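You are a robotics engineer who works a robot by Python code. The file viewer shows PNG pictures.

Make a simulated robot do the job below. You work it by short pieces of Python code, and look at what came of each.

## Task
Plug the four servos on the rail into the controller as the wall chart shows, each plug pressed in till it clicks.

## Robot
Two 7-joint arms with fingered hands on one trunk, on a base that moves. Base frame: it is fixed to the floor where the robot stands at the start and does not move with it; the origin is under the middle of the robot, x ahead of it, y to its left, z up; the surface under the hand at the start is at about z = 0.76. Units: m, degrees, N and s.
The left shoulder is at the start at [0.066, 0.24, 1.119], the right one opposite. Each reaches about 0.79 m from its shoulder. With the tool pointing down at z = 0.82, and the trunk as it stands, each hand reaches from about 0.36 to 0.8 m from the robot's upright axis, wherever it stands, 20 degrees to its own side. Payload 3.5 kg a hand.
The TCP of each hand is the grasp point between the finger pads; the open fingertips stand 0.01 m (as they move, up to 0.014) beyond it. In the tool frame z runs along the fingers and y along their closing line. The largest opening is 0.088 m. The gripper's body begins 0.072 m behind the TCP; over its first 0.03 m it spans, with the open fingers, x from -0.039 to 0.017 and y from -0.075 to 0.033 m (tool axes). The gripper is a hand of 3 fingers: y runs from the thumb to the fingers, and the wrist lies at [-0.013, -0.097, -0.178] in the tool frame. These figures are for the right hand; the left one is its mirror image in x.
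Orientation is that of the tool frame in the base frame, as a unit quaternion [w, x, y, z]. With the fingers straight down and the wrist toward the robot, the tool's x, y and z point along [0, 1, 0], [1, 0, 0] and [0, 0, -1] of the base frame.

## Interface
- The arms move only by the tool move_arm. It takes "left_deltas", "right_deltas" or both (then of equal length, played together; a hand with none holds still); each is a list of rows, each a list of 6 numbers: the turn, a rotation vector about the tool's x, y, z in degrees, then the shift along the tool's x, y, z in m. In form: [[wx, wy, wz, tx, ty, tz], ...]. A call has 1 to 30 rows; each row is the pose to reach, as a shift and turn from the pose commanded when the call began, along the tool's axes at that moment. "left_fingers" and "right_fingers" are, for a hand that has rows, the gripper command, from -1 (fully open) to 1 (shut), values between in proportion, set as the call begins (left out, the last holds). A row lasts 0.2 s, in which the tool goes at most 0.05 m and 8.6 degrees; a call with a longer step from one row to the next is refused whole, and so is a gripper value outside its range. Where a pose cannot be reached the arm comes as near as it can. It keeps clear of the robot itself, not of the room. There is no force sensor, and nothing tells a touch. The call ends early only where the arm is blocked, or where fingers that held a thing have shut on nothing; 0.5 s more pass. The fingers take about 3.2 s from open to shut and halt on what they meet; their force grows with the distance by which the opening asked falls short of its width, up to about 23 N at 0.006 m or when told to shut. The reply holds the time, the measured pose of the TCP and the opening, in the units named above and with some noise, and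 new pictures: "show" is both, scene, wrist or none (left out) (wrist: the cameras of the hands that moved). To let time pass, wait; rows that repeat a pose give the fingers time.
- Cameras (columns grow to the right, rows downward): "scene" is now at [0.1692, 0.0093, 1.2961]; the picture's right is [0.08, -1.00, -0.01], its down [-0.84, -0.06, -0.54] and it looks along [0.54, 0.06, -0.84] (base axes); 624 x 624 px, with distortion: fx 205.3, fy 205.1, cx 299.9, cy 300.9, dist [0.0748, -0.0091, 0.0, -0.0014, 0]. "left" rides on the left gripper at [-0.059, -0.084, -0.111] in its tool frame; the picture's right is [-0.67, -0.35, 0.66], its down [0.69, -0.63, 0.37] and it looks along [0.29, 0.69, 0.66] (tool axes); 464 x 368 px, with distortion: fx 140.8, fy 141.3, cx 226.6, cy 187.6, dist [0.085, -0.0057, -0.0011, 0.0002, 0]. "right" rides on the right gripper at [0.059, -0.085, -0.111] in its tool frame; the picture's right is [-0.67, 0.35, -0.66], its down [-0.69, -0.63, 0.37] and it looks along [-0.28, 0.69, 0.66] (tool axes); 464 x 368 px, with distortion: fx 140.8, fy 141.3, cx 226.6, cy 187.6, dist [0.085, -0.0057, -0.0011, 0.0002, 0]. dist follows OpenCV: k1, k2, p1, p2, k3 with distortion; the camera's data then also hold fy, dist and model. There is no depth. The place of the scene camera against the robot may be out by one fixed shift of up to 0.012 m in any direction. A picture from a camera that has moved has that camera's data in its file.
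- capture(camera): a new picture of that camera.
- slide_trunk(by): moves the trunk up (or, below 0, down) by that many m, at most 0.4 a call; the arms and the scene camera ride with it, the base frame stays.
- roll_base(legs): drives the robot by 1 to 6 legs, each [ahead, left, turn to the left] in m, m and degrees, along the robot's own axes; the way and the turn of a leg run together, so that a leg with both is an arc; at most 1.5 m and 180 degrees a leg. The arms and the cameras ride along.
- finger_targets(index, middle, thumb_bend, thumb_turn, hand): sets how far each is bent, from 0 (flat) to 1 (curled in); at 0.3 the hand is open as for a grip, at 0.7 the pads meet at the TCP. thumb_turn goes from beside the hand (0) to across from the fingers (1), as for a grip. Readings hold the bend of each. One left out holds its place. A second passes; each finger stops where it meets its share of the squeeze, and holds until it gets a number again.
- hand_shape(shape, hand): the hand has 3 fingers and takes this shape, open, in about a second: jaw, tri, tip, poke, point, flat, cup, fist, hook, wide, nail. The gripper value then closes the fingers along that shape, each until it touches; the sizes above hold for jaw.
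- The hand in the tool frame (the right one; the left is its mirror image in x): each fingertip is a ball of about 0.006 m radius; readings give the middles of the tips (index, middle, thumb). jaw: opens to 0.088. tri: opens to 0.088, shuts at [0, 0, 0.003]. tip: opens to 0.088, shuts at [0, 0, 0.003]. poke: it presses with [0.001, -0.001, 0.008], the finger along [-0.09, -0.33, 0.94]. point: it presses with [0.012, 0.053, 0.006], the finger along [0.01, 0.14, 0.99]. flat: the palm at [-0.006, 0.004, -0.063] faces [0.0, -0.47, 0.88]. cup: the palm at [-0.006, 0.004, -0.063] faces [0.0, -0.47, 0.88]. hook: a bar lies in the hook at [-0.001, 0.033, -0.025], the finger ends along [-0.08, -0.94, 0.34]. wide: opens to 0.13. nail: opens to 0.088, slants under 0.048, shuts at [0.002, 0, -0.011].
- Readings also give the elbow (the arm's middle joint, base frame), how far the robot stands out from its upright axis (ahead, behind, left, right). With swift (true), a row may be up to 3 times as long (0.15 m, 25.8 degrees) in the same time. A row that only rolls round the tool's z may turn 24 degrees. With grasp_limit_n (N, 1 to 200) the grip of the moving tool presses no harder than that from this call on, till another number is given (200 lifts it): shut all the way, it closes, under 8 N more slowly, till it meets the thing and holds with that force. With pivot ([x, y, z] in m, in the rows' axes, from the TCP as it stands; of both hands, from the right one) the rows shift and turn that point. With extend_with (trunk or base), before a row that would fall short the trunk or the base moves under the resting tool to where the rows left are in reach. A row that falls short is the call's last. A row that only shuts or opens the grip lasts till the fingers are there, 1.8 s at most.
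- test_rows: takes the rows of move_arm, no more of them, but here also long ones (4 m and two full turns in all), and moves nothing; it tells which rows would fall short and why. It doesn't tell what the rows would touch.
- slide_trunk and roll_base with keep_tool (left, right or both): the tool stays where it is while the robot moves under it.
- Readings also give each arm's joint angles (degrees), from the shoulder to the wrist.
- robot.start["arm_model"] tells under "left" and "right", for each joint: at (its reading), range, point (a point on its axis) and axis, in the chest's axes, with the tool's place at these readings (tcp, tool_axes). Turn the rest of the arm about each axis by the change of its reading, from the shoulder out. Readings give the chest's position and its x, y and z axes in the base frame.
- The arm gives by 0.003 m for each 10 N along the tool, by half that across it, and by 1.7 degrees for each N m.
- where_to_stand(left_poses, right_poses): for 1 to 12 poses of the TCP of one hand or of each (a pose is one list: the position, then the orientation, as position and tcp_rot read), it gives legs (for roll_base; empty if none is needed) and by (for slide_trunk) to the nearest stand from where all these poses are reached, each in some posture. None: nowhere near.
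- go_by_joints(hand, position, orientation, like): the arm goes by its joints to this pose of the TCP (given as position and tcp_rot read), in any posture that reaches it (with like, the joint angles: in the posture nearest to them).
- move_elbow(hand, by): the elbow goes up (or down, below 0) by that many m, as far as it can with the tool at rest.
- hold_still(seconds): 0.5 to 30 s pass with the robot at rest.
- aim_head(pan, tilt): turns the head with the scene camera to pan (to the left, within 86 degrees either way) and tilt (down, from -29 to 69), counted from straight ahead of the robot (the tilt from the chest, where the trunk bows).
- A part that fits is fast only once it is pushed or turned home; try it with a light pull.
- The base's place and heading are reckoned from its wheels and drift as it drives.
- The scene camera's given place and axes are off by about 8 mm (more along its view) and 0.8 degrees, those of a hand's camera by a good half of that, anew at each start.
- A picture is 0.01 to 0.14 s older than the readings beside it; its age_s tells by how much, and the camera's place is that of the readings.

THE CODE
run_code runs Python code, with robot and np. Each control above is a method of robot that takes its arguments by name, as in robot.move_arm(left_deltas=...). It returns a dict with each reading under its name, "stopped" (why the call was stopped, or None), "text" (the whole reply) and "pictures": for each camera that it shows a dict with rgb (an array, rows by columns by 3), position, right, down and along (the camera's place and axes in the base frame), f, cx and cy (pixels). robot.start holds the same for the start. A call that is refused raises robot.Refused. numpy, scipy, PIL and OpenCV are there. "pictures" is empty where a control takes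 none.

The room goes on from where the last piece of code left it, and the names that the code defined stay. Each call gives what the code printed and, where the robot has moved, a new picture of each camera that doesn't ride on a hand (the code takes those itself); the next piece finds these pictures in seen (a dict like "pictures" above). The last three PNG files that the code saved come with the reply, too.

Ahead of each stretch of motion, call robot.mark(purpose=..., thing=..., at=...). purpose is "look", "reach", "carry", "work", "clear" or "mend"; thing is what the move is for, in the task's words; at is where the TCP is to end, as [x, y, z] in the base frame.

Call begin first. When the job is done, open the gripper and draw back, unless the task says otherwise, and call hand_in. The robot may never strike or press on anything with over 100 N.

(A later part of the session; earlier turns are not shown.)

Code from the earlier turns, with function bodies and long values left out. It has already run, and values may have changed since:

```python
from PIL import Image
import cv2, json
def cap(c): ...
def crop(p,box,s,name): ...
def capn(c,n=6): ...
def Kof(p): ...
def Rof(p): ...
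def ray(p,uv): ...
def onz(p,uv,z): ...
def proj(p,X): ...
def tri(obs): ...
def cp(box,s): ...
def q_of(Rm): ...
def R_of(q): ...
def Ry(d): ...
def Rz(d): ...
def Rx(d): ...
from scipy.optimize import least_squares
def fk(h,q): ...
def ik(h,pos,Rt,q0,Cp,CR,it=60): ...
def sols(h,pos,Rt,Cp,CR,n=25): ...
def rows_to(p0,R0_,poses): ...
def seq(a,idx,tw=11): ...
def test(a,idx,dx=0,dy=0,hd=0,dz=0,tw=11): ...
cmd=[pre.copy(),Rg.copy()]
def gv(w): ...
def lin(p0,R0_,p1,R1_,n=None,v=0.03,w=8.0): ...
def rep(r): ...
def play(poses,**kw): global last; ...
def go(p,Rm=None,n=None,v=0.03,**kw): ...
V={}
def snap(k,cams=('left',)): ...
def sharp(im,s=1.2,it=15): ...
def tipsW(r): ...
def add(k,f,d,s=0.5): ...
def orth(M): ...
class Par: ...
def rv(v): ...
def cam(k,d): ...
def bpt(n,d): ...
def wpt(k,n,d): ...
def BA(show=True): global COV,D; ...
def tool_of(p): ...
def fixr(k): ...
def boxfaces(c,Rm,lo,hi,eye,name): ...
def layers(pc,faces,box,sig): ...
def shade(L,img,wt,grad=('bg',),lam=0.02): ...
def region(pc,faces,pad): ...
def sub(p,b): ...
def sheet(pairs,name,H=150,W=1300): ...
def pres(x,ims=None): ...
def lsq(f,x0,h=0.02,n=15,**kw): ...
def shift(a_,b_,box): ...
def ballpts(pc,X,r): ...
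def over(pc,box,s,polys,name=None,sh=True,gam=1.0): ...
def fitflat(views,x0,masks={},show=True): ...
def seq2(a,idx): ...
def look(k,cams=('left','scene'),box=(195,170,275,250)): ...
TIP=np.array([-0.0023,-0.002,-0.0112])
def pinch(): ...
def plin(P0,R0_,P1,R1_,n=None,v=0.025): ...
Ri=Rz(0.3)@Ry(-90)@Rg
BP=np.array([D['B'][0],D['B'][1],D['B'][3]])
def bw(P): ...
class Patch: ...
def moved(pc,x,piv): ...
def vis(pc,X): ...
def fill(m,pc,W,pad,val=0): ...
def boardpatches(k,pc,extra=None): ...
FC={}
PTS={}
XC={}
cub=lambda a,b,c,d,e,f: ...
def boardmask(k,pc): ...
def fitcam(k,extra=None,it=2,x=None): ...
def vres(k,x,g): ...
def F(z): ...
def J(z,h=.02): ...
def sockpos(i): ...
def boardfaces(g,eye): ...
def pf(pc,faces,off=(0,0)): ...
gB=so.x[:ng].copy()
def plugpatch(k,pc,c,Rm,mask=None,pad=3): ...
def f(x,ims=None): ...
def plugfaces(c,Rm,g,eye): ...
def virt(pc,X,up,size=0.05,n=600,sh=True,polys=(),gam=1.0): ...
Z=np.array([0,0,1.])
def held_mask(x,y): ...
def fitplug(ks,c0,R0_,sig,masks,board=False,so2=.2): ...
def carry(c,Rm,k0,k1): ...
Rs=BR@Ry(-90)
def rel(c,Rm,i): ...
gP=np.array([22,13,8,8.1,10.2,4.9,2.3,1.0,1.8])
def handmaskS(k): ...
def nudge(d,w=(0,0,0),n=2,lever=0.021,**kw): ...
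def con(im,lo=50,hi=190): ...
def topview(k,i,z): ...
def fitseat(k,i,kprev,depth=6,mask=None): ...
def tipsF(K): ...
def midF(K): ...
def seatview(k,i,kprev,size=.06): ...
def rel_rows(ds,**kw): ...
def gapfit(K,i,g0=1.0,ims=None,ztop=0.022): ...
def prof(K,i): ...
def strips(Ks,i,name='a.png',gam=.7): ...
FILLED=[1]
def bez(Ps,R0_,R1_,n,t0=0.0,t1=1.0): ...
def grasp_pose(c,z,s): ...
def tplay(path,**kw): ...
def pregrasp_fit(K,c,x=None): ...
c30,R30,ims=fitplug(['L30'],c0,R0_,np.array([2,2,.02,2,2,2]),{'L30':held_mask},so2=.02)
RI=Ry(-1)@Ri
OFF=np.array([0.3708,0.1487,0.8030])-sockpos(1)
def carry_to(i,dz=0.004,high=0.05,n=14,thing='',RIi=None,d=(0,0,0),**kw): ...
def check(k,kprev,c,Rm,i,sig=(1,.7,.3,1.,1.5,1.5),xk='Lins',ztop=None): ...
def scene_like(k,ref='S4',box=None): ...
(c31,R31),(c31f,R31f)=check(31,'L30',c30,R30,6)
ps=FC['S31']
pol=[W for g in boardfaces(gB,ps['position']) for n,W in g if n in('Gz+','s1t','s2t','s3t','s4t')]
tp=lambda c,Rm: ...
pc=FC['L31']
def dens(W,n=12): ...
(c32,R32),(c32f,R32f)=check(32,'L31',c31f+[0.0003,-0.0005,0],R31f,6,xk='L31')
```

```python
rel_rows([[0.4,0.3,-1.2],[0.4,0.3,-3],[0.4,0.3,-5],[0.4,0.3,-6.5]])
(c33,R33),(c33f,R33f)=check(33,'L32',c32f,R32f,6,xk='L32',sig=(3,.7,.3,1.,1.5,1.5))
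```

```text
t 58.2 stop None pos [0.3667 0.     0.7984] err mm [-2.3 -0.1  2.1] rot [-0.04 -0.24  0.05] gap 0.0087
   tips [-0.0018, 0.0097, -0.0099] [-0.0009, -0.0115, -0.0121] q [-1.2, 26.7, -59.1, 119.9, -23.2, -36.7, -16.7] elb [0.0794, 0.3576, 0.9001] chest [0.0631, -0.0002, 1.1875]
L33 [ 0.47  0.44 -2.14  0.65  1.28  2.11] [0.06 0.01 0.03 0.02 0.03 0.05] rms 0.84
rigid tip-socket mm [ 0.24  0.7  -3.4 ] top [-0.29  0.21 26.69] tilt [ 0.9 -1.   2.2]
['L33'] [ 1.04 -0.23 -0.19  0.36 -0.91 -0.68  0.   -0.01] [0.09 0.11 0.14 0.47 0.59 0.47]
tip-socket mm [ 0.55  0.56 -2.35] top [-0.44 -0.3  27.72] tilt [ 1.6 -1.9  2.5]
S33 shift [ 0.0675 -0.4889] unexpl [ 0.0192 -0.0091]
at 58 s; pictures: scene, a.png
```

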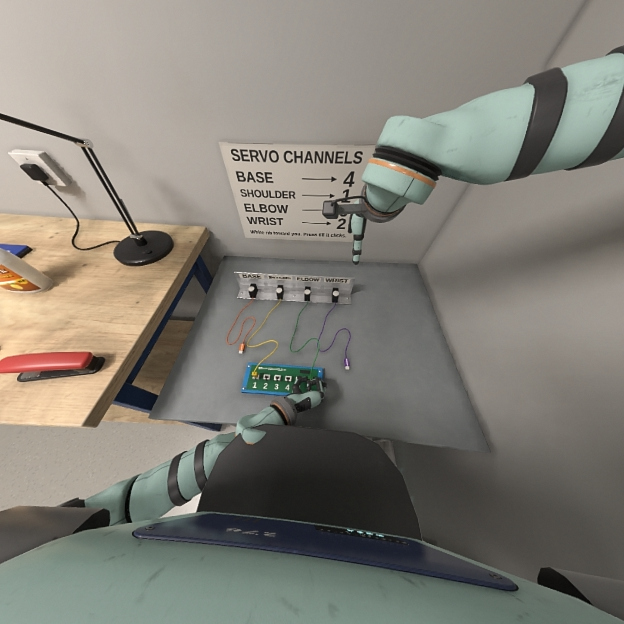

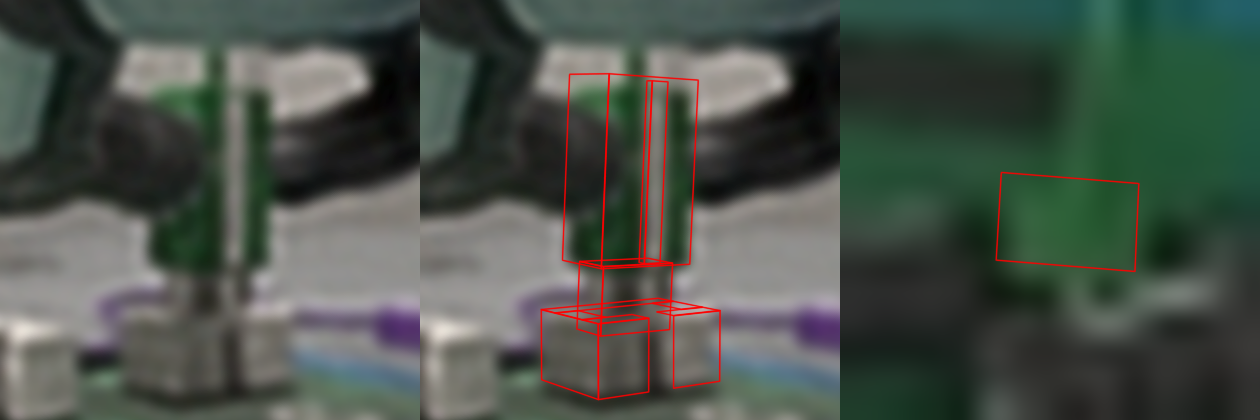

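```python
rel_rows([[0.2,0,-2],[0.3,0,-4],[0.4,0,-6]],grasp_limit_n=16,left_fingers=1.0)
(c34,R34),(c34f,R34f)=check(34,'L33',c33f,R33f,6,xk='L32',sig=(3,.7,.3,1.,1.5,1.5));Image.open('a.png').save('b.png')
def to_top(K,c,i,dx=2.0,dy=0.7):
    top=(c[2]-sockpos(i)[2])*1000+22;m=(midF(K)-sockpos(i))*1000;lag=(last['left_position'][2]-cmd[0][2])*1000
    up=top+7-m[2];print('top',top,'mid',m,'lag',lag);assert top<26.8
    rel_rows([[0,0,lag*.7],[0,0,lag],[0,0,lag+.5],[dx*.3,dy*.3,lag+up*.35],[dx*.7,dy*.7,lag+up*.75],[dx,dy,lag+up]],left_fingers=gv(0.018),grasp_limit_n=200)
to_top('L34',c34f,6)
seatview(35,6,'L32')
```

```text
t 59.3 stop None pos [0.3688 0.0002 0.7929] err mm [-0.6  0.1  2.6] rot [-0.03 -0.24 -0.21] gap 0.0084
   tips [-0.0028, 0.0085, -0.0095] [-0.0009, -0.0115, -0.0121] q [-1.4, 26.5, -58.9, 118.8, -24.2, -35.5, -16.5] elb [0.0787, 0.3544, 0.904] chest [0.0619, -0.0, 1.1862]
L34 [-0.78 -0.21 -4.14  3.39  3.52  5.85] [0.06 0.02 0.04 0.03 0.04 0.06] rms 1.46
rigid tip-socket mm [ 0.27  0.29 -8.16] top [ 0.54 -2.02 21.85] tilt [4.4 0.3 6. ]
['L34'] [-0.14 -0.19 -0.07  1.85  0.77  3.59  0.   -0.  ] [0.08 0.12 0.14 0.46 0.57 0.46]
tip-socket mm [ 0.3  -0.39 -8.33] top [ 0.75 -0.78 21.76] tilt [0.8 0.8 7.9]
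S34 shift [ 0.0669 -0.5104] unexpl [0.0147 0.0009]
top 21.766137301922765 mid [-3.1265 -0.9826 10.5431] lag 2.5583267425491885
t 60.8 stop None pos [0.3705 0.0018 0.8116] err mm [-0.9  1.   0.5] rot [ 0.07  0.07 -0.16] gap 0.0177
   tips [-0.0019, 0.0151, -0.0099] [-0.0014, -0.0157, -0.0121] q [0.0, 27.4, -59.2, 122.6, -19.6, -40.0, -17.5] elb [0.0868, 0.3571, 0.9058] chest [0.0625, -0.0008, 1.1856]
L35 [ 1.16 -0.63 -1.73  0.59  0.83  1.24] [0.05 0.01 0.03 0.02 0.03 0.04] rms 0.79
mid [-0.6  1.5 29.3] chest [0.1009, 0.0001, 0.9949]
at 61 s; pictures: scene, b.png, a.png
```

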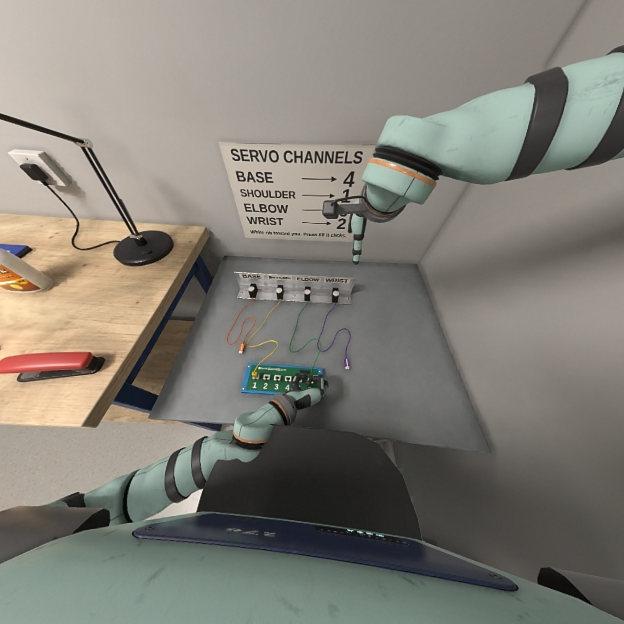

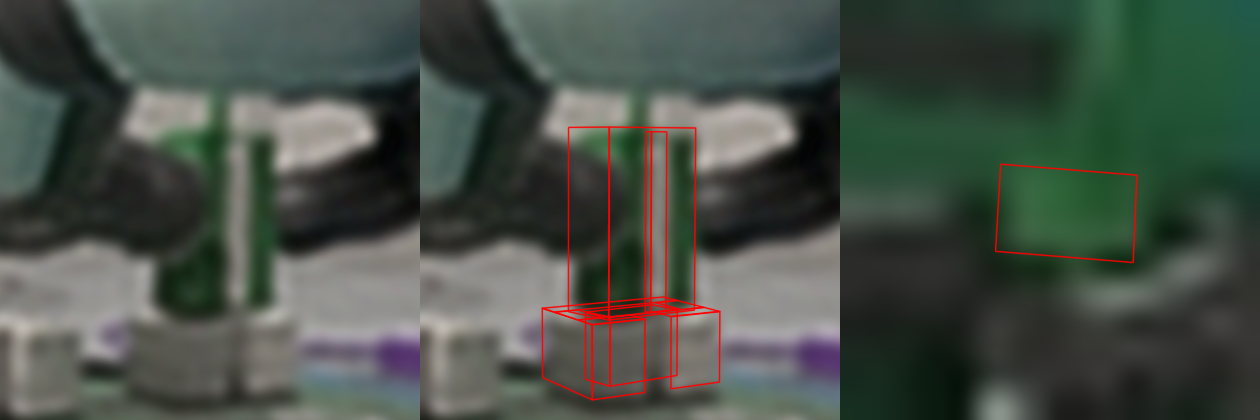

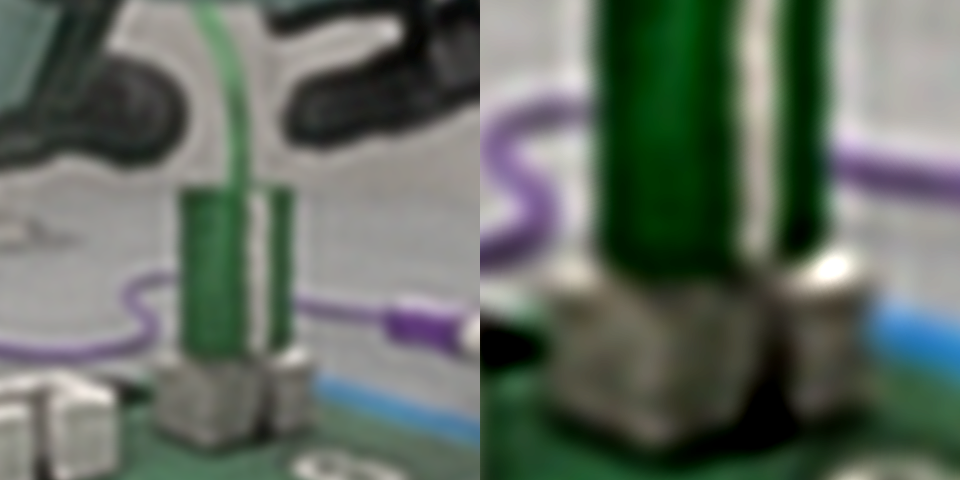

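```python
rel_rows([[0,-0.5,0],[0,-1,-0.5],[0,-1,-1.5],[0,-1,-4],[0,-1,-6.5],[0,-1,-8]],left_fingers=gv(0.001))
seatview(36,6,'L35')
rel_rows([[0,0,5],[0,0,7],[0,0,7],[0,0,5.5],[0,0,0],[0,0,-6]],left_fingers=gv(0.019))
rel_rows([[0,0,0]],left_fingers=1.0,grasp_limit_n=10)
seatview(37,6,'L35')
rel_rows([[0,0,2],[0,0,3.6]])
seatview(38,6,'L35')
strips(['L35','L36','L37','L38',('L24',1),('L26',1)],6,gam=.6)
for k in(35,36,37,38): gapfit('L%d'%k,6,.3)
```

```text
t 63.1 stop None pos [ 0.3713 -0.0005  0.809 ] err mm [-0.1 -0.3  5.9] rot [-0.24  0.02 -0.07] gap 0.0
   tips [-0.0041, 0.0004, -0.0113] [0.0003, -0.0046, -0.0122] q [-0.1, 27.0, -59.2, 121.8, -20.2, -39.3, -17.4] elb [0.0814, 0.3526, 0.9037] chest [0.0622, 0.0007, 1.1866]
L36 [-0.7  -0.1  -0.99  0.6   1.01  1.6 ] [0.04 0.01 0.03 0.02 0.03 0.03] rms 0.81
mid [-0.5 -0.3 27.1] chest [0.1001, 0.0004, 0.995]
t 64.8 stop None pos [0.3698 0.0009 0.7983] err mm [-1.6  1.1  1.2] rot [ 0.17 -0.08 -0.09] gap 0.0208
   tips [-0.0025, 0.0159, -0.0108] [-0.0018, -0.0157, -0.0109] q [-0.9, 26.7, -58.9, 119.9, -22.4, -36.9, -17.0] elb [0.085, 0.3547, 0.9055] chest [0.0627, 0.0005, 1.1859]
t 66.3 stop None pos [0.3719 0.0002 0.7973] err mm [0.5 0.4 0.2] rot [ 0.17 -0.08 -0.09] gap 0.0085
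   tips [-0.0035, 0.0082, -0.0109] [-0.002, -0.0127, -0.0124] q [-0.8, 26.6, -58.8, 119.7, -22.3, -36.9, -17.0] elb [0.0831, 0.3524, 0.9029] chest [0.0628, 0.0004, 1.1859]
L37 [ 1.1   0.44 -2.45  0.6   0.96  2.27] [0.06 0.01 0.03 0.02 0.03 0.05] rms 0.87
mid [ 0.8  0.3 15.8] chest [0.101, 0.0, 0.9949]
t 66.9 stop None pos [ 0.3695 -0.0006  0.7996] err mm [-1.9 -0.4 -1.1] rot [ 0.17 -0.08 -0.09] gap 0.0078
   tips [-0.0034, 0.0082, -0.0096] [-0.0033, -0.0129, -0.0115] q [-0.7, 26.7, -58.9, 120.1, -21.9, -37.4, -17.1] elb [0.0852, 0.3543, 0.9033] chest [0.0619, -0.0001, 1.1855]
L38 [ 0.01 -1.37 -3.83  3.44  3.29  5.21] [0.06 0.02 0.04 0.03 0.03 0.05] rms 1.45
mid [ 0.2 -0.8 17. ] chest [0.1015, 0.0, 0.9948]
L35 gap 2.89 abs 1.07 [-0.84 -1.81  0.32]
L36 gap 1.26 abs 0.68 [ 0.29 -0.58 -0.6 ]
L37 gap 4.67 abs 1.17 [-2.23 -3.5   1.09]
L38 gap 5.40 abs 0.86 [-3.03 -4.54  2.98]
at 67 s; pictures: scene, a.png
```

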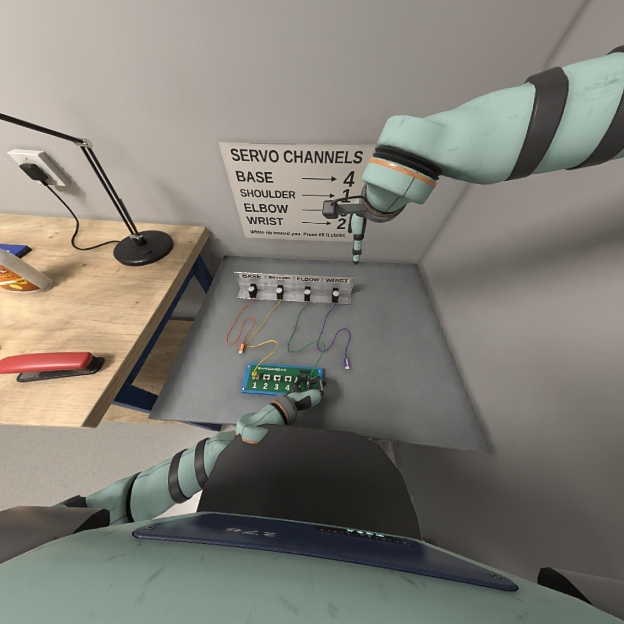

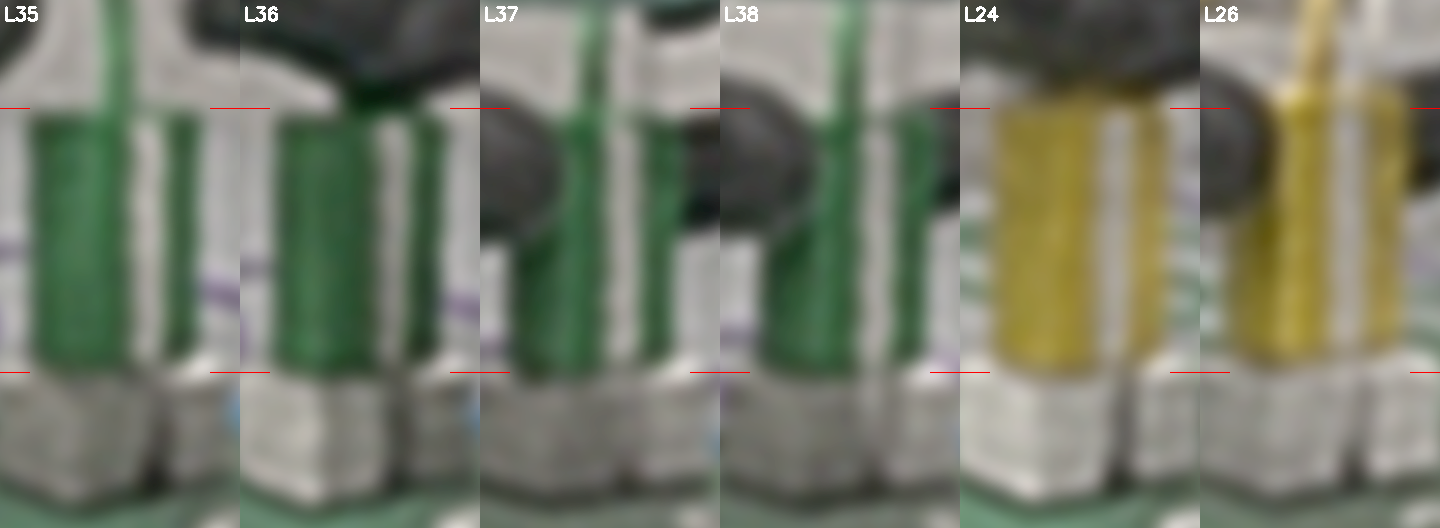

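```python
def fitcam(k,extra=None,it=2,x=None,sr=None):
    pc0=cam(k,D);x=np.zeros(6) if x is None else np.array(x,float);xr=x.copy();piv=np.array(V[k]['r']['left_position']) if k[0]=='L' else BP
    def ex(M):
        if k[0]=='L' and pc0['position'][2]<0.85: yy,xx=np.mgrid[:M.shape[0],:M.shape[1]];M[np.hypot(xx-226,yy-187)>165]=0
        if extra: extra(M)
    for _ in range(it):
        PT=boardpatches(k,moved(pc0,x,piv),ex)
        def f(x,ims=None):
            pc=moved(pc0,x,piv);PF=pf(pc,boardfaces(gB,pc['position']))
            e=np.concatenate([p.res(PF,ims) for p in PT]);e=e/(1+(e/1.5)**2)**.3
            return np.concatenate([e,(x-xr)/[.5,.5,.5,.04,.04,.04]])
        so=lsq(f,x,n=8);x=so.x
    print(k,x.round(2),'rms',np.sqrt((so.fun**2).mean()).round(2))
    FC[k]=moved(pc0,x,piv);PTS[k]=PT;XC[k]=(pc0,x,piv)
XC['Lins']=(None,np.array([-1.8,0.2,-1.7,0.45,0.6,0.3]),None)
FILLED=[1,6]
p0=cmd[0].copy();tgt=np.array([0.3728,0.1484,0.7965])
robot.mark(purpose="clear",thing="ELBOW plug in channel 6",at=[float(x) for x in p0+[-0.018,0.002,0.006]])
tplay([(p0+np.array(d)/1000,cmd[1]) for d in([0,0,-2],[0,0,-2],[-4,0,-1],[-11,0,2],[-18,2,6])],left_fingers=gv(0.022),grasp_limit_n=200)
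seatview(39,6,'L35')
robot.mark(purpose="mend",thing="SHOULDER plug in channel 1",at=[float(x) for x in tgt])
tplay([(tgt+np.array(d)/1000,cmd[1]) for d in([-20,-128,11],[-20,-98,11],[-20,-66,10],[-20,-34,8],[-19,-10,5],[-15,0,3],[-7,0,1],[0,0,0])])
seatview(40,1,'Lins')
strips([('L39',6),'L40','L27'],1,gam=.6)
```

```text
t 68.5 stop None pos [0.3533 0.0018 0.8066] err mm [-0.1 -0.  -0.1] rot [ 0.17 -0.08 -0.09] gap 0.0219
   tips [-0.0014, 0.0167, -0.0096] [-0.0018, -0.0182, -0.0121] q [-3.4, 27.5, -59.8, 123.1, -23.3, -38.4, -17.7] elb [0.0685, 0.3565, 0.9059] chest [0.0614, -0.0001, 1.1856]
L39 [-0.13 -1.53 -1.74  0.46  0.99  1.24] rms 0.63
mid [-18.7   2.7  25.8] chest [0.1009, 0.0001, 0.9949]
t 70.4 stop None pos [0.3714 0.1486 0.7969] err mm [-1.4  0.2  0.4] rot [-0.08  0.01 -0.11] gap 0.0219
   tips [-0.0014, 0.0167, -0.0096] [-0.0018, -0.0182, -0.0121] q [-11.2, 50.1, -43.3, 125.9, -26.3, -15.2, -11.4] elb [0.0472, 0.459, 0.9802] chest [0.0624, 0.0015, 1.186]
L40 [-3.2   0.94 -0.85  0.46  0.59  0.2 ] rms 0.54
mid [-1.3  0.4 16.1] chest [0.101, 0.0007, 0.9949]
at 70 s; pictures: scene, a.png
```

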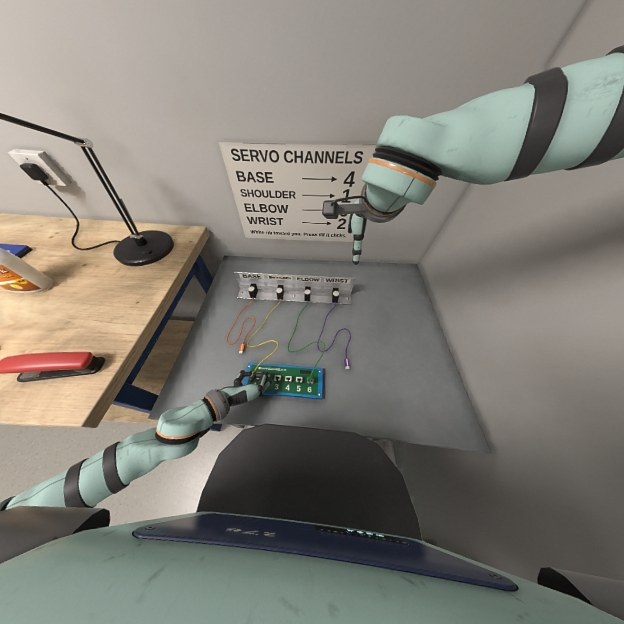

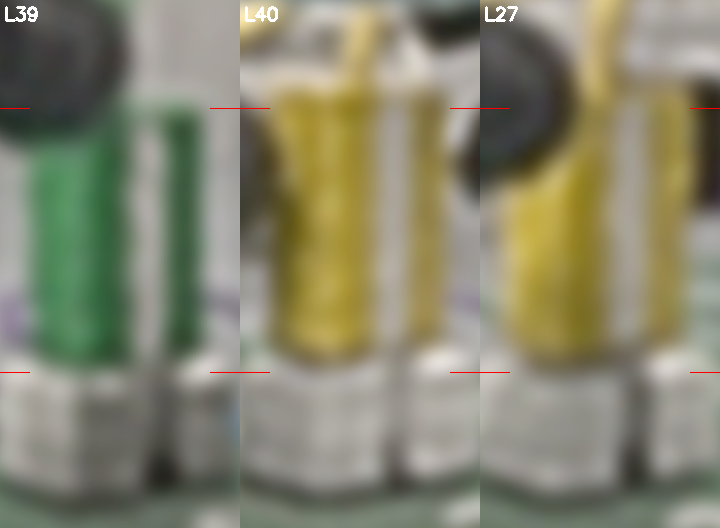

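```python
rel_rows([[0.3,0,-0.5]],left_fingers=1.0,grasp_limit_n=12)
seatview(41,1,'L40')
rel_rows([[0,0,2],[0,0,4],[0,0,5.5]])
seatview(42,1,'L40')
strips(['L40','L41','L42'],1,gam=.6)
for k in(40,41,42): print(prof('L%d'%k,1))
```

```text
t 72.8 stop None pos [0.372  0.1487 0.7964] err mm [-1.1  0.3  0.4] rot [ 0.07 -0.08 -0.15] gap 0.0063
   tips [-0.0032, 0.0057, -0.0094] [-0.0015, -0.0138, -0.0114] q [-10.9, 49.9, -43.4, 125.7, -26.2, -15.2, -11.4] elb [0.0466, 0.4572, 0.9819] chest [0.0636, 0.0012, 1.186]
L41 [-3.49  1.79 -1.53  0.42  0.59  0.18] rms 0.54
mid [-0.9  0.1 15.5] chest [0.1006, 0.0008, 0.9949]
t 73.9 stop None pos [0.3739 0.1479 0.8001] err mm [ 0.8 -0.5 -1.4] rot [-0.04 -0.08  0.05] gap 0.0057
   tips [-0.0032, 0.0057, -0.0094] [-0.0024, -0.0141, -0.0108] q [-10.8, 50.5, -43.4, 126.7, -25.6, -16.0, -11.2] elb [0.0478, 0.4596, 0.9812] chest [0.0641, 0.0014, 1.186]
L42 [-3.57  1.05 -0.84  0.48  0.6   0.14] rms 0.54
mid [-0.2  0.4 20. ] chest [0.101, 0.001, 0.9949]
(np.float64(2.0), np.float64(27.9))
(np.float64(2.0999999999999996), np.float64(24.7))
(np.float64(5.2), np.float64(27.6))
at 74 s; pictures: scene, a.png
```

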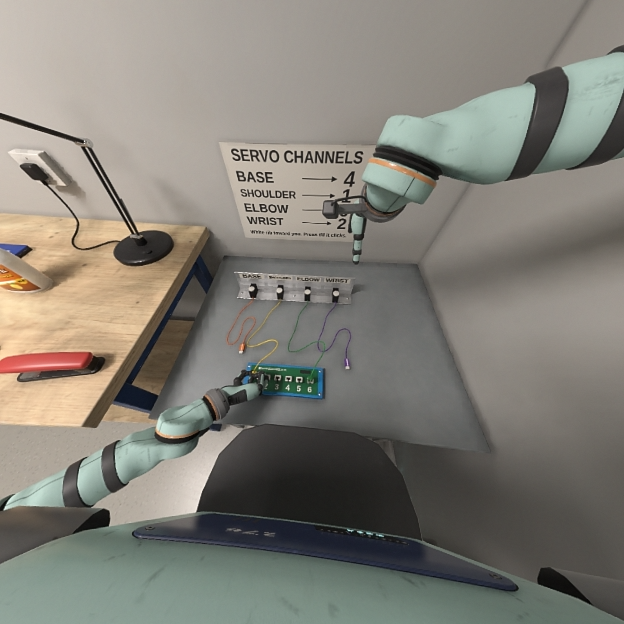

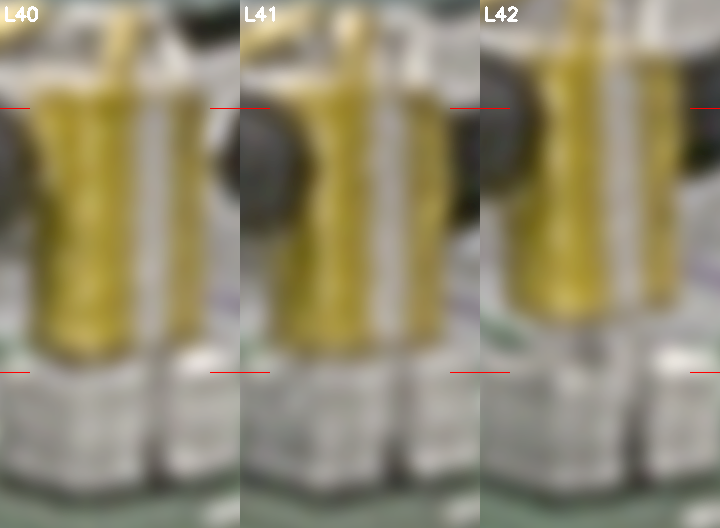

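```python
held_mask0=held_mask
held_mask=lambda x,y:(x>226)&(np.hypot(x-235,y-215.5)>8)&(np.hypot(x-227.5,y-197.5)>7.5)&(y<214)&~((x<234)&(y>209))
c42,R42,ims=fitplug(['L42'],sockpos(1)+[0,0,.005],Rs,np.array([3,.7,.3,1,1.5,1.5]),{'L42':held_mask},board=True,so2=.02);rel(c42,R42,1)
rel_rows([[0,0,3],[0,0,7],[0,0,11]])
(c43,R43),(c43f,R43f)=check(43,'L42',c42,R42,1,xk='L42',sig=(1.5,1.5,.3,1.,1.5,1.5))
```

```text
['L42'] [ 0.81  1.28 -0.22 -0.9  -1.7  -1.05 -0.   -0.  ] [0.1  0.12 0.14 0.47 0.62 0.5 ]
tip-socket mm [ 0.46  1.43 -2.29] top [-0.44  0.88 27.79] tilt [ 1.1 -1.7 -0.9]
t 74.9 stop None pos [0.3735 0.1479 0.8136] err mm [ 0.4 -0.5  1.1] rot [ 0.02 -0.08 -0.05] gap 0.0057
   tips [-0.0032, 0.0057, -0.0094] [-0.0005, -0.015, -0.0122] q [-10.0, 52.2, -43.9, 129.2, -23.5, -18.4, -10.7] elb [0.0547, 0.466, 0.99] chest [0.0639, 0.0011, 1.186]
L43 [-1.12  0.03 -1.28  0.51  0.56  0.14] rms 0.52
rigid tip-socket mm [0.96 0.44 9.06] top [ 0.16 -0.14 39.14] tilt [ 1.1 -1.5 -1. ]
['L43'] [ 0.83  0.47  0.02 -0.07 -0.19  0.72 -0.   -0.  ] [0.09 0.13 0.14 0.46 0.63 0.5 ]
tip-socket mm [0.95 0.79 9.9 ] top [ 0.05  0.59 39.98] tilt [ 0.4 -1.7 -1.1]
S43 shift [ 0.1816 -0.3899] unexpl [-0.0402  0.0195]
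at 75 s; pictures: scene, a.png
```

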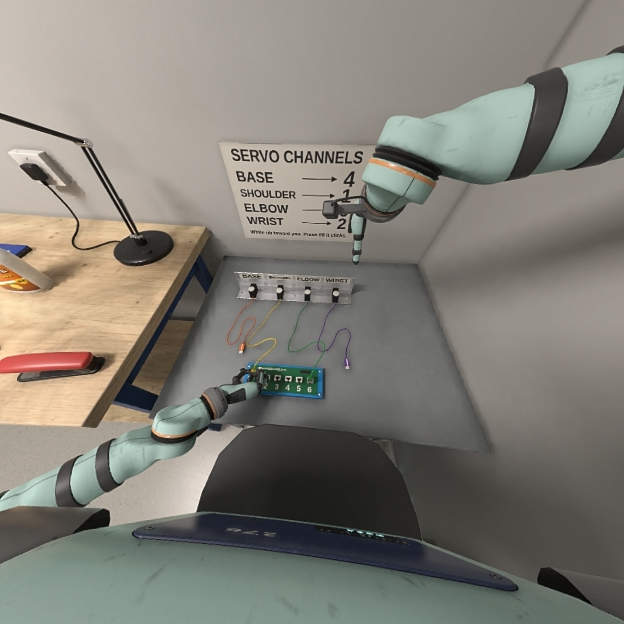

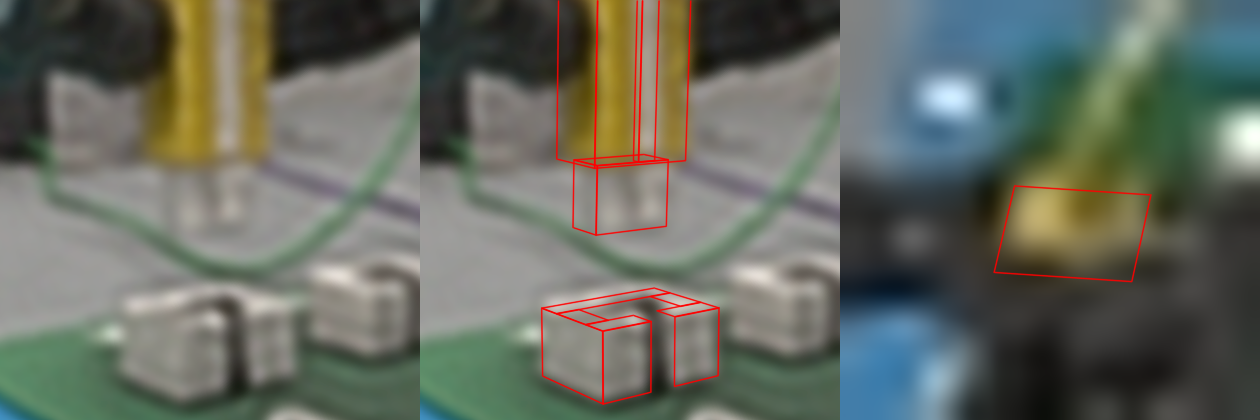

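```python
robot.mark(purpose="work",thing="SHOULDER plug into channel 1",at=[float(x) for x in cmd[0]+[-0.001,0,-0.019]])
nudge([-0.8,0.2,-7.6],n=3)
(c44,R44),(c44f,R44f)=check(44,'L43',c43f,R43f,1,xk='L42',sig=(1.5,1.5,.3,1.,1.5,1.5))
Image.fromarray(np.hstack([con(virt(FC[k],sockpos(i)+[0,0,.003],Z,.028,430),30,190) for k,i in(('L14',1),('L32',6),('L44',1))])).save('b.png')
```

```text
t 75.9 stop None pos [0.3736 0.1499 0.8051] err mm [1.3 1.3 0.2] rot [ 0.02 -0.08 -0.05] gap 0.0057
   tips [-0.0032, 0.0057, -0.0094] [-0.0005, -0.015, -0.0122] q [-10.6, 51.3, -43.5, 127.6, -24.8, -16.8, -11.0] elb [0.0499, 0.4605, 0.9854] chest [0.0639, 0.001, 1.186]
L44 [-2.8   0.8  -1.92  0.44  0.59  0.1 ] rms 0.53
rigid tip-socket mm [0.2  2.33 3.03] top [-0.7   2.16 33.11] tilt [ 0.4 -1.7 -1.1]
['L44'] [ 0.29 -0.12  0.02 -0.58 -0.59  0.38 -0.01  0.01] [0.1  0.13 0.14 0.47 0.63 0.5 ]
tip-socket mm [0.25 2.15 3.32] top [-0.96  2.19 33.39] tilt [-0.  -2.3 -1.7]
S44 shift [ 0.1666 -0.392 ] unexpl [-0.03  0.02]
at 76 s; pictures: scene, a.png, b.png
```

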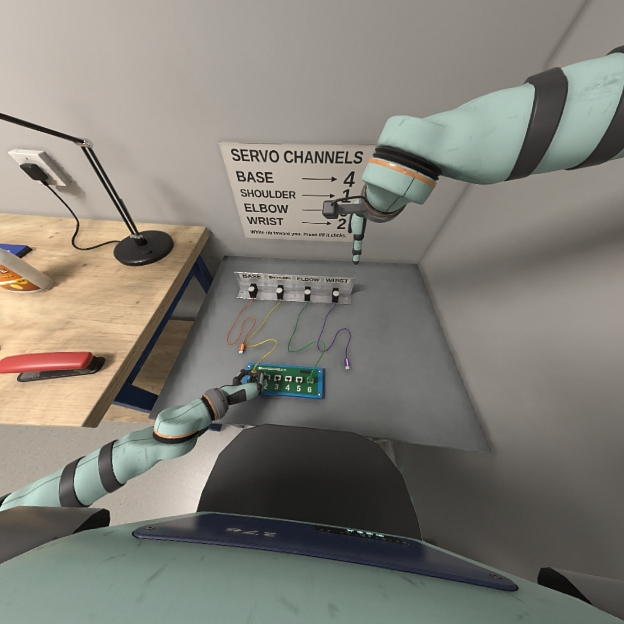

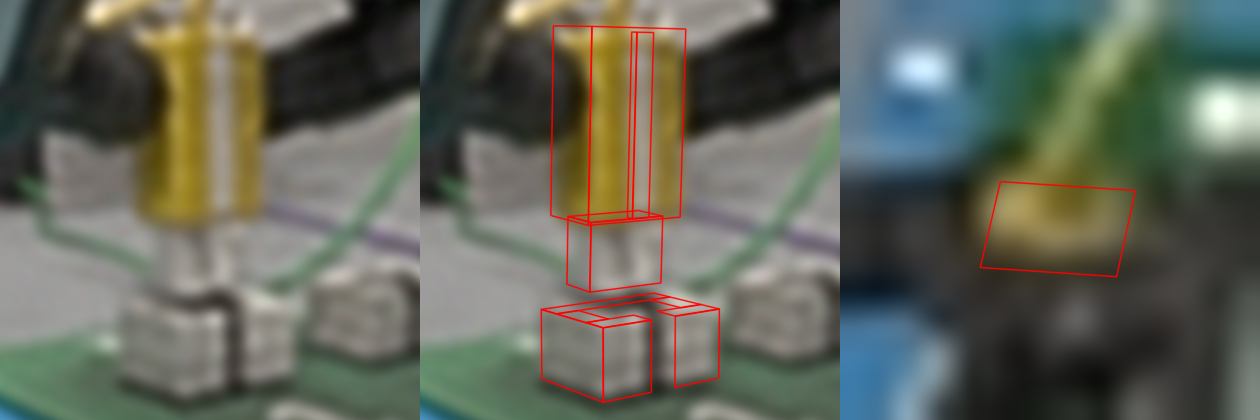

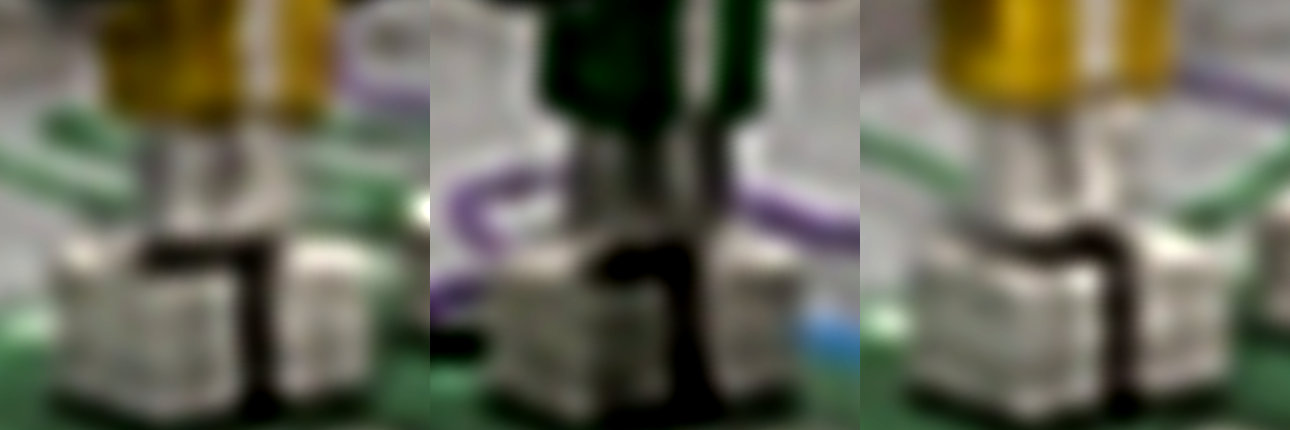

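```python
nudge([-0.2,-1.3,-1.3],w=(0,0.7,0.7),n=2)
(c45,R45),(c45f,R45f)=check(45,'L44',c44f,R44f,1,xk='L42',sig=(1.5,1.5,.3,1.,1.5,1.5))
Image.fromarray(np.hstack([con(virt(FC[k],sockpos(i)+[0,0,.003],Z,.028,430),30,190) for k,i in(('L40',1),('L42',1),('L45',1))])).save('b.png')
```

```text
t 76.6 stop None pos [0.3722 0.1473 0.8034] err mm [-0.1 -0.1 -0.1] rot [-0.08 -0.26 -0.15] gap 0.0057
   tips [-0.0032, 0.0057, -0.0094] [-0.0005, -0.015, -0.0122] q [-10.4, 50.9, -43.9, 127.5, -24.2, -17.8, -10.8] elb [0.0517, 0.4603, 0.9831] chest [0.0639, 0.0011, 1.186]
L45 [-3.51  0.46 -1.    0.47  0.56  0.11] rms 0.52
rigid tip-socket mm [-0.09  0.5   1.34] top [-1.03  0.6  31.42] tilt [-0.1 -1.8 -1.2]
['L45'] [ 0.55  0.4  -0.07 -0.64 -1.6  -1.03  0.01  0.  ] [0.1  0.12 0.15 0.47 0.63 0.5 ]
tip-socket mm [0.19 1.05 1.9 ] top [-1.59  0.62 31.95] tilt [ 0.9 -3.4 -1.8]
S45 shift [ 0.1821 -0.3895] unexpl [-0.0391  0.0224]
at 77 s; pictures: scene, a.png, b.png
```

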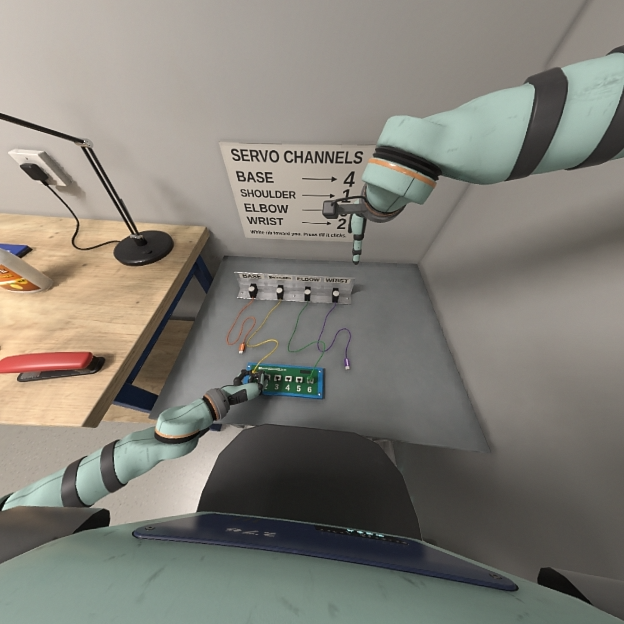

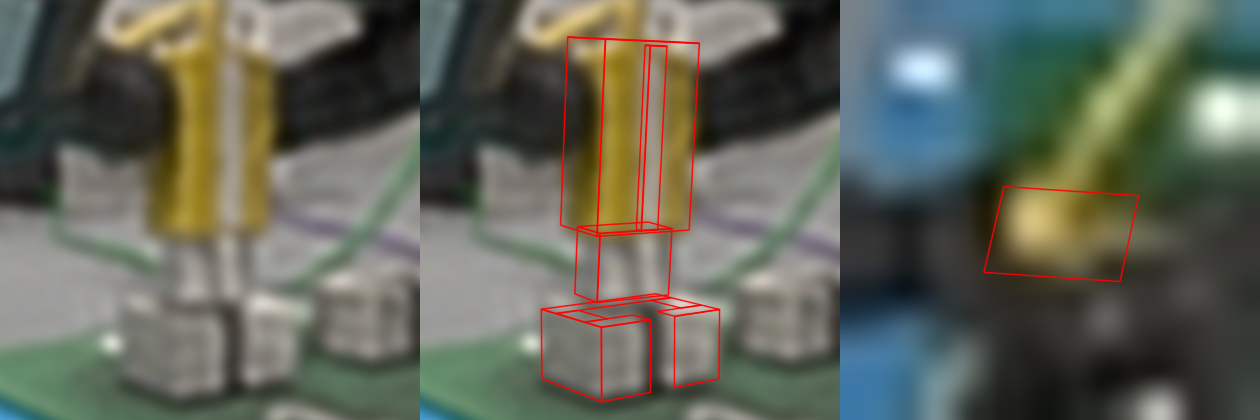

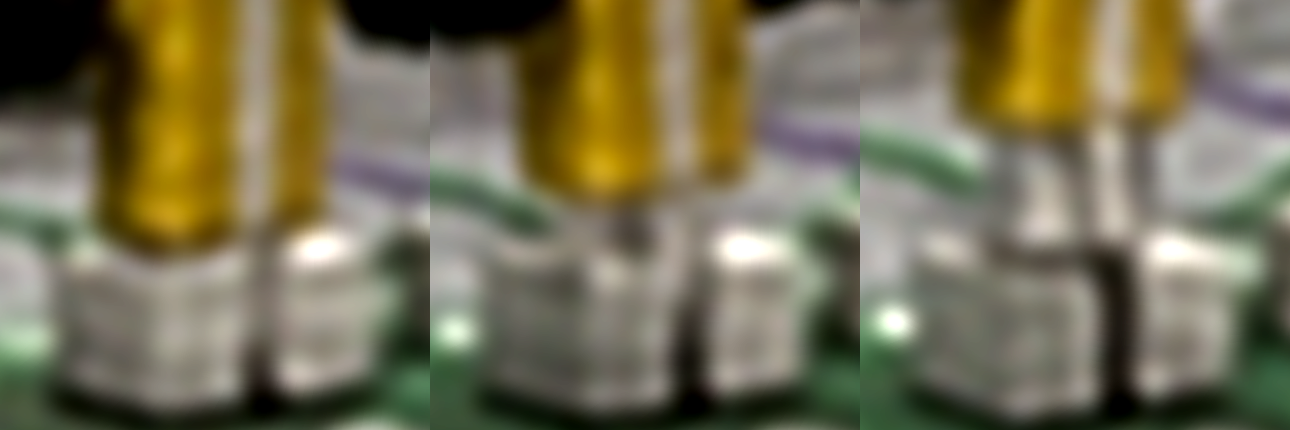

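```python
nudge([0,0,-6.3],w=(0,1,0),n=4)
(c46,R46),(c46f,R46f)=check(46,'L45',c45,R45,1,xk='L42',sig=(3,1,.3,1.,1.5,1.5));Image.open('a.png').save('b.png')
if rel(c46f,R46f,1)[0][2]<-1.3:
    rel_rows([[0,0,-2],[0,0,-4],[0,0,-6],[0,0,-8]],grasp_limit_n=18,left_fingers=1.0)
    seatview(47,1,'L42');strips(['L25','L41','L47',('L37',6)],1,gam=.6);print(prof('L47',1))
```

```text
t 77.8 stop None pos [0.3734 0.1486 0.7986] err mm [0.8 1.2 1.6] rot [-0.16 -0.01  0.17] gap 0.0056
   tips [-0.0032, 0.0057, -0.0094] [0.0003, -0.0143, -0.0129] q [-9.7, 50.8, -44.5, 127.0, -23.0, -18.6, -10.4] elb [0.0519, 0.4615, 0.9832] chest [0.0631, 0.0001, 1.185]
L46 [-2.39  0.72 -0.31  0.41  0.57  0.15] rms 0.52
rigid tip-socket mm [-0.68  0.03 -2.63] top [-0.97  0.14 27.47] tilt [-0.2 -0.6 -0.7]
['L46'] [ 1.6   1.05 -0.17 -0.39 -1.82 -2.06 -0.01  0.  ] [0.1  0.12 0.14 0.47 0.63 0.48]
tip-socket mm [-0.25  1.37 -1.02] top [-1.52  0.41 29.04] tilt [ 1.9 -2.4 -1.1]
S46 shift [ 0.0933 -0.4485] unexpl [-0.0556  0.0038]
tip-socket mm [-0.25  1.37 -1.02] top [-1.52  0.41 29.04] tilt [ 1.9 -2.4 -1.1]
at 78 s; pictures: scene, a.png, b.png
```

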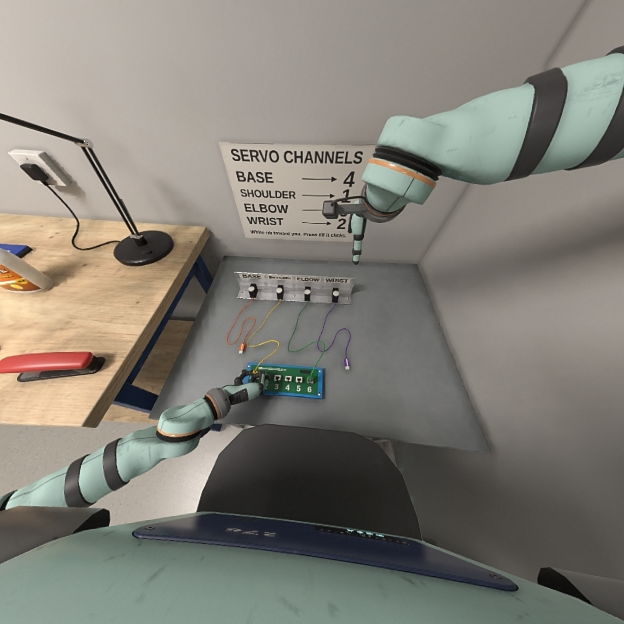

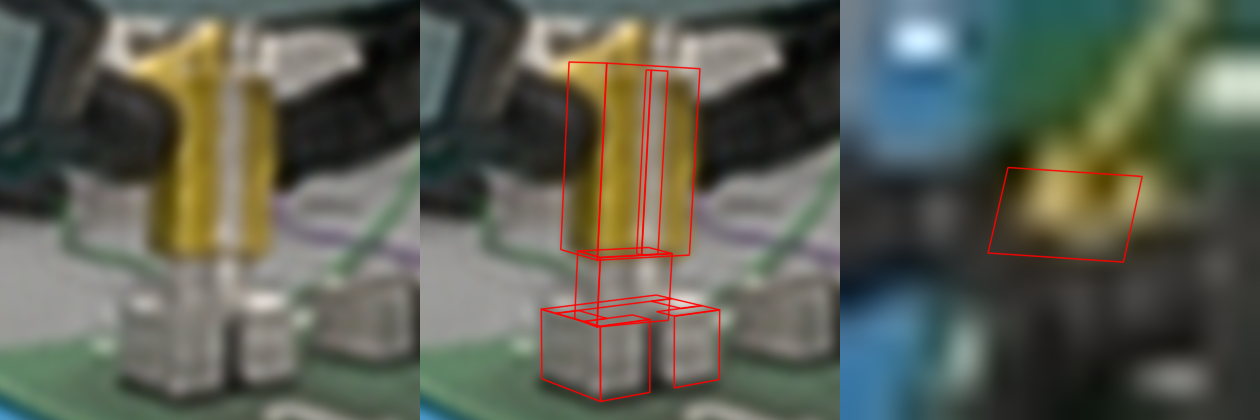

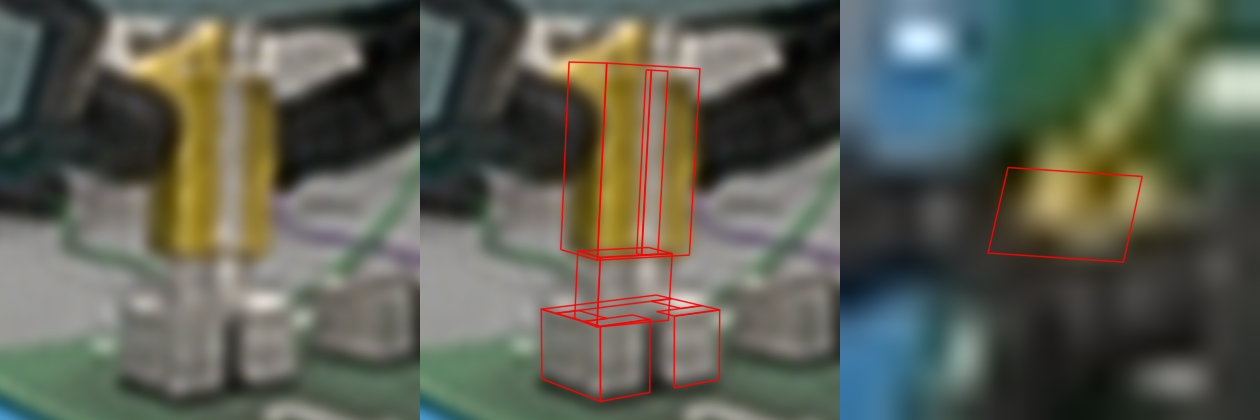

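```python
rel_rows([[-0.3,0,-2.3],[-0.5,0,-4.6],[-0.5,0,-7],[-0.5,0,-9.5]],grasp_limit_n=18,left_fingers=1.0)
seatview(47,1,'L42');strips(['L25','L41','L47',('L37',6)],1,gam=.6);print(prof('L47',1))
```

```text
t 78.9 stop None pos [0.373  0.1475 0.7916] err mm [0.9 0.1 4.1] rot [-0.32 -0.17  0.22] gap 0.0063
   tips [-0.0032, 0.0062, -0.0105] [0.0003, -0.0143, -0.0129] q [-10.1, 49.9, -44.2, 125.5, -24.2, -16.9, -10.8] elb [0.0481, 0.4585, 0.9776] chest [0.0622, 0.0013, 1.1852]
L47 [-3.41  0.94  0.02  0.47  0.57  0.1 ] rms 0.51
mid [-1.4 -0.1 11.8] chest [0.0999, 0.0006, 0.995]
(np.float64(1.4000000000000004), np.float64(24.8))
at 79 s; pictures: scene, a.png
```

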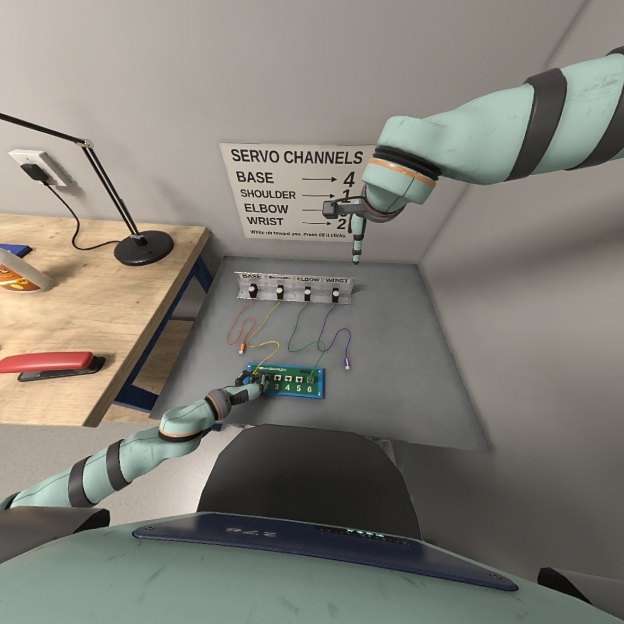

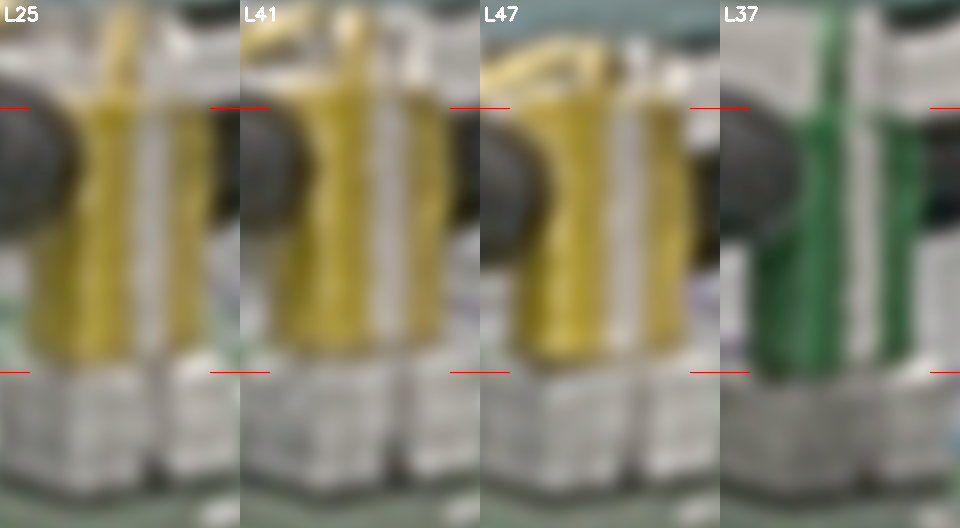

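```python
rel_rows([[0,0,-2],[0,0,-2.5],[0,0,2],[0,0,5.5],[0,0,8.5]])
seatview(48,1,'L42');strips(['L25','L26','L47','L48'],1,gam=.6);print(prof('L48',1))
```

```text
t 80.3 stop None pos [0.3735 0.1475 0.7936] err mm [ 1.4  0.1 -2.4] rot [-0.26 -0.07  0.12] gap 0.006
   tips [-0.0032, 0.0062, -0.0105] [-0.0006, -0.0143, -0.012] q [-10.1, 50.3, -44.3, 126.3, -23.7, -17.7, -10.7] elb [0.0525, 0.4584, 0.9807] chest [0.0639, 0.0008, 1.1866]
L48 [-3.92  1.5  -1.37  0.46  0.62  0.12] rms 0.52
mid [-1.1 -0.3 14.5] chest [0.1015, 0.0012, 0.9948]
(np.float64(2.0999999999999996), np.float64(25.4))
at 80 s; pictures: scene, a.png
```

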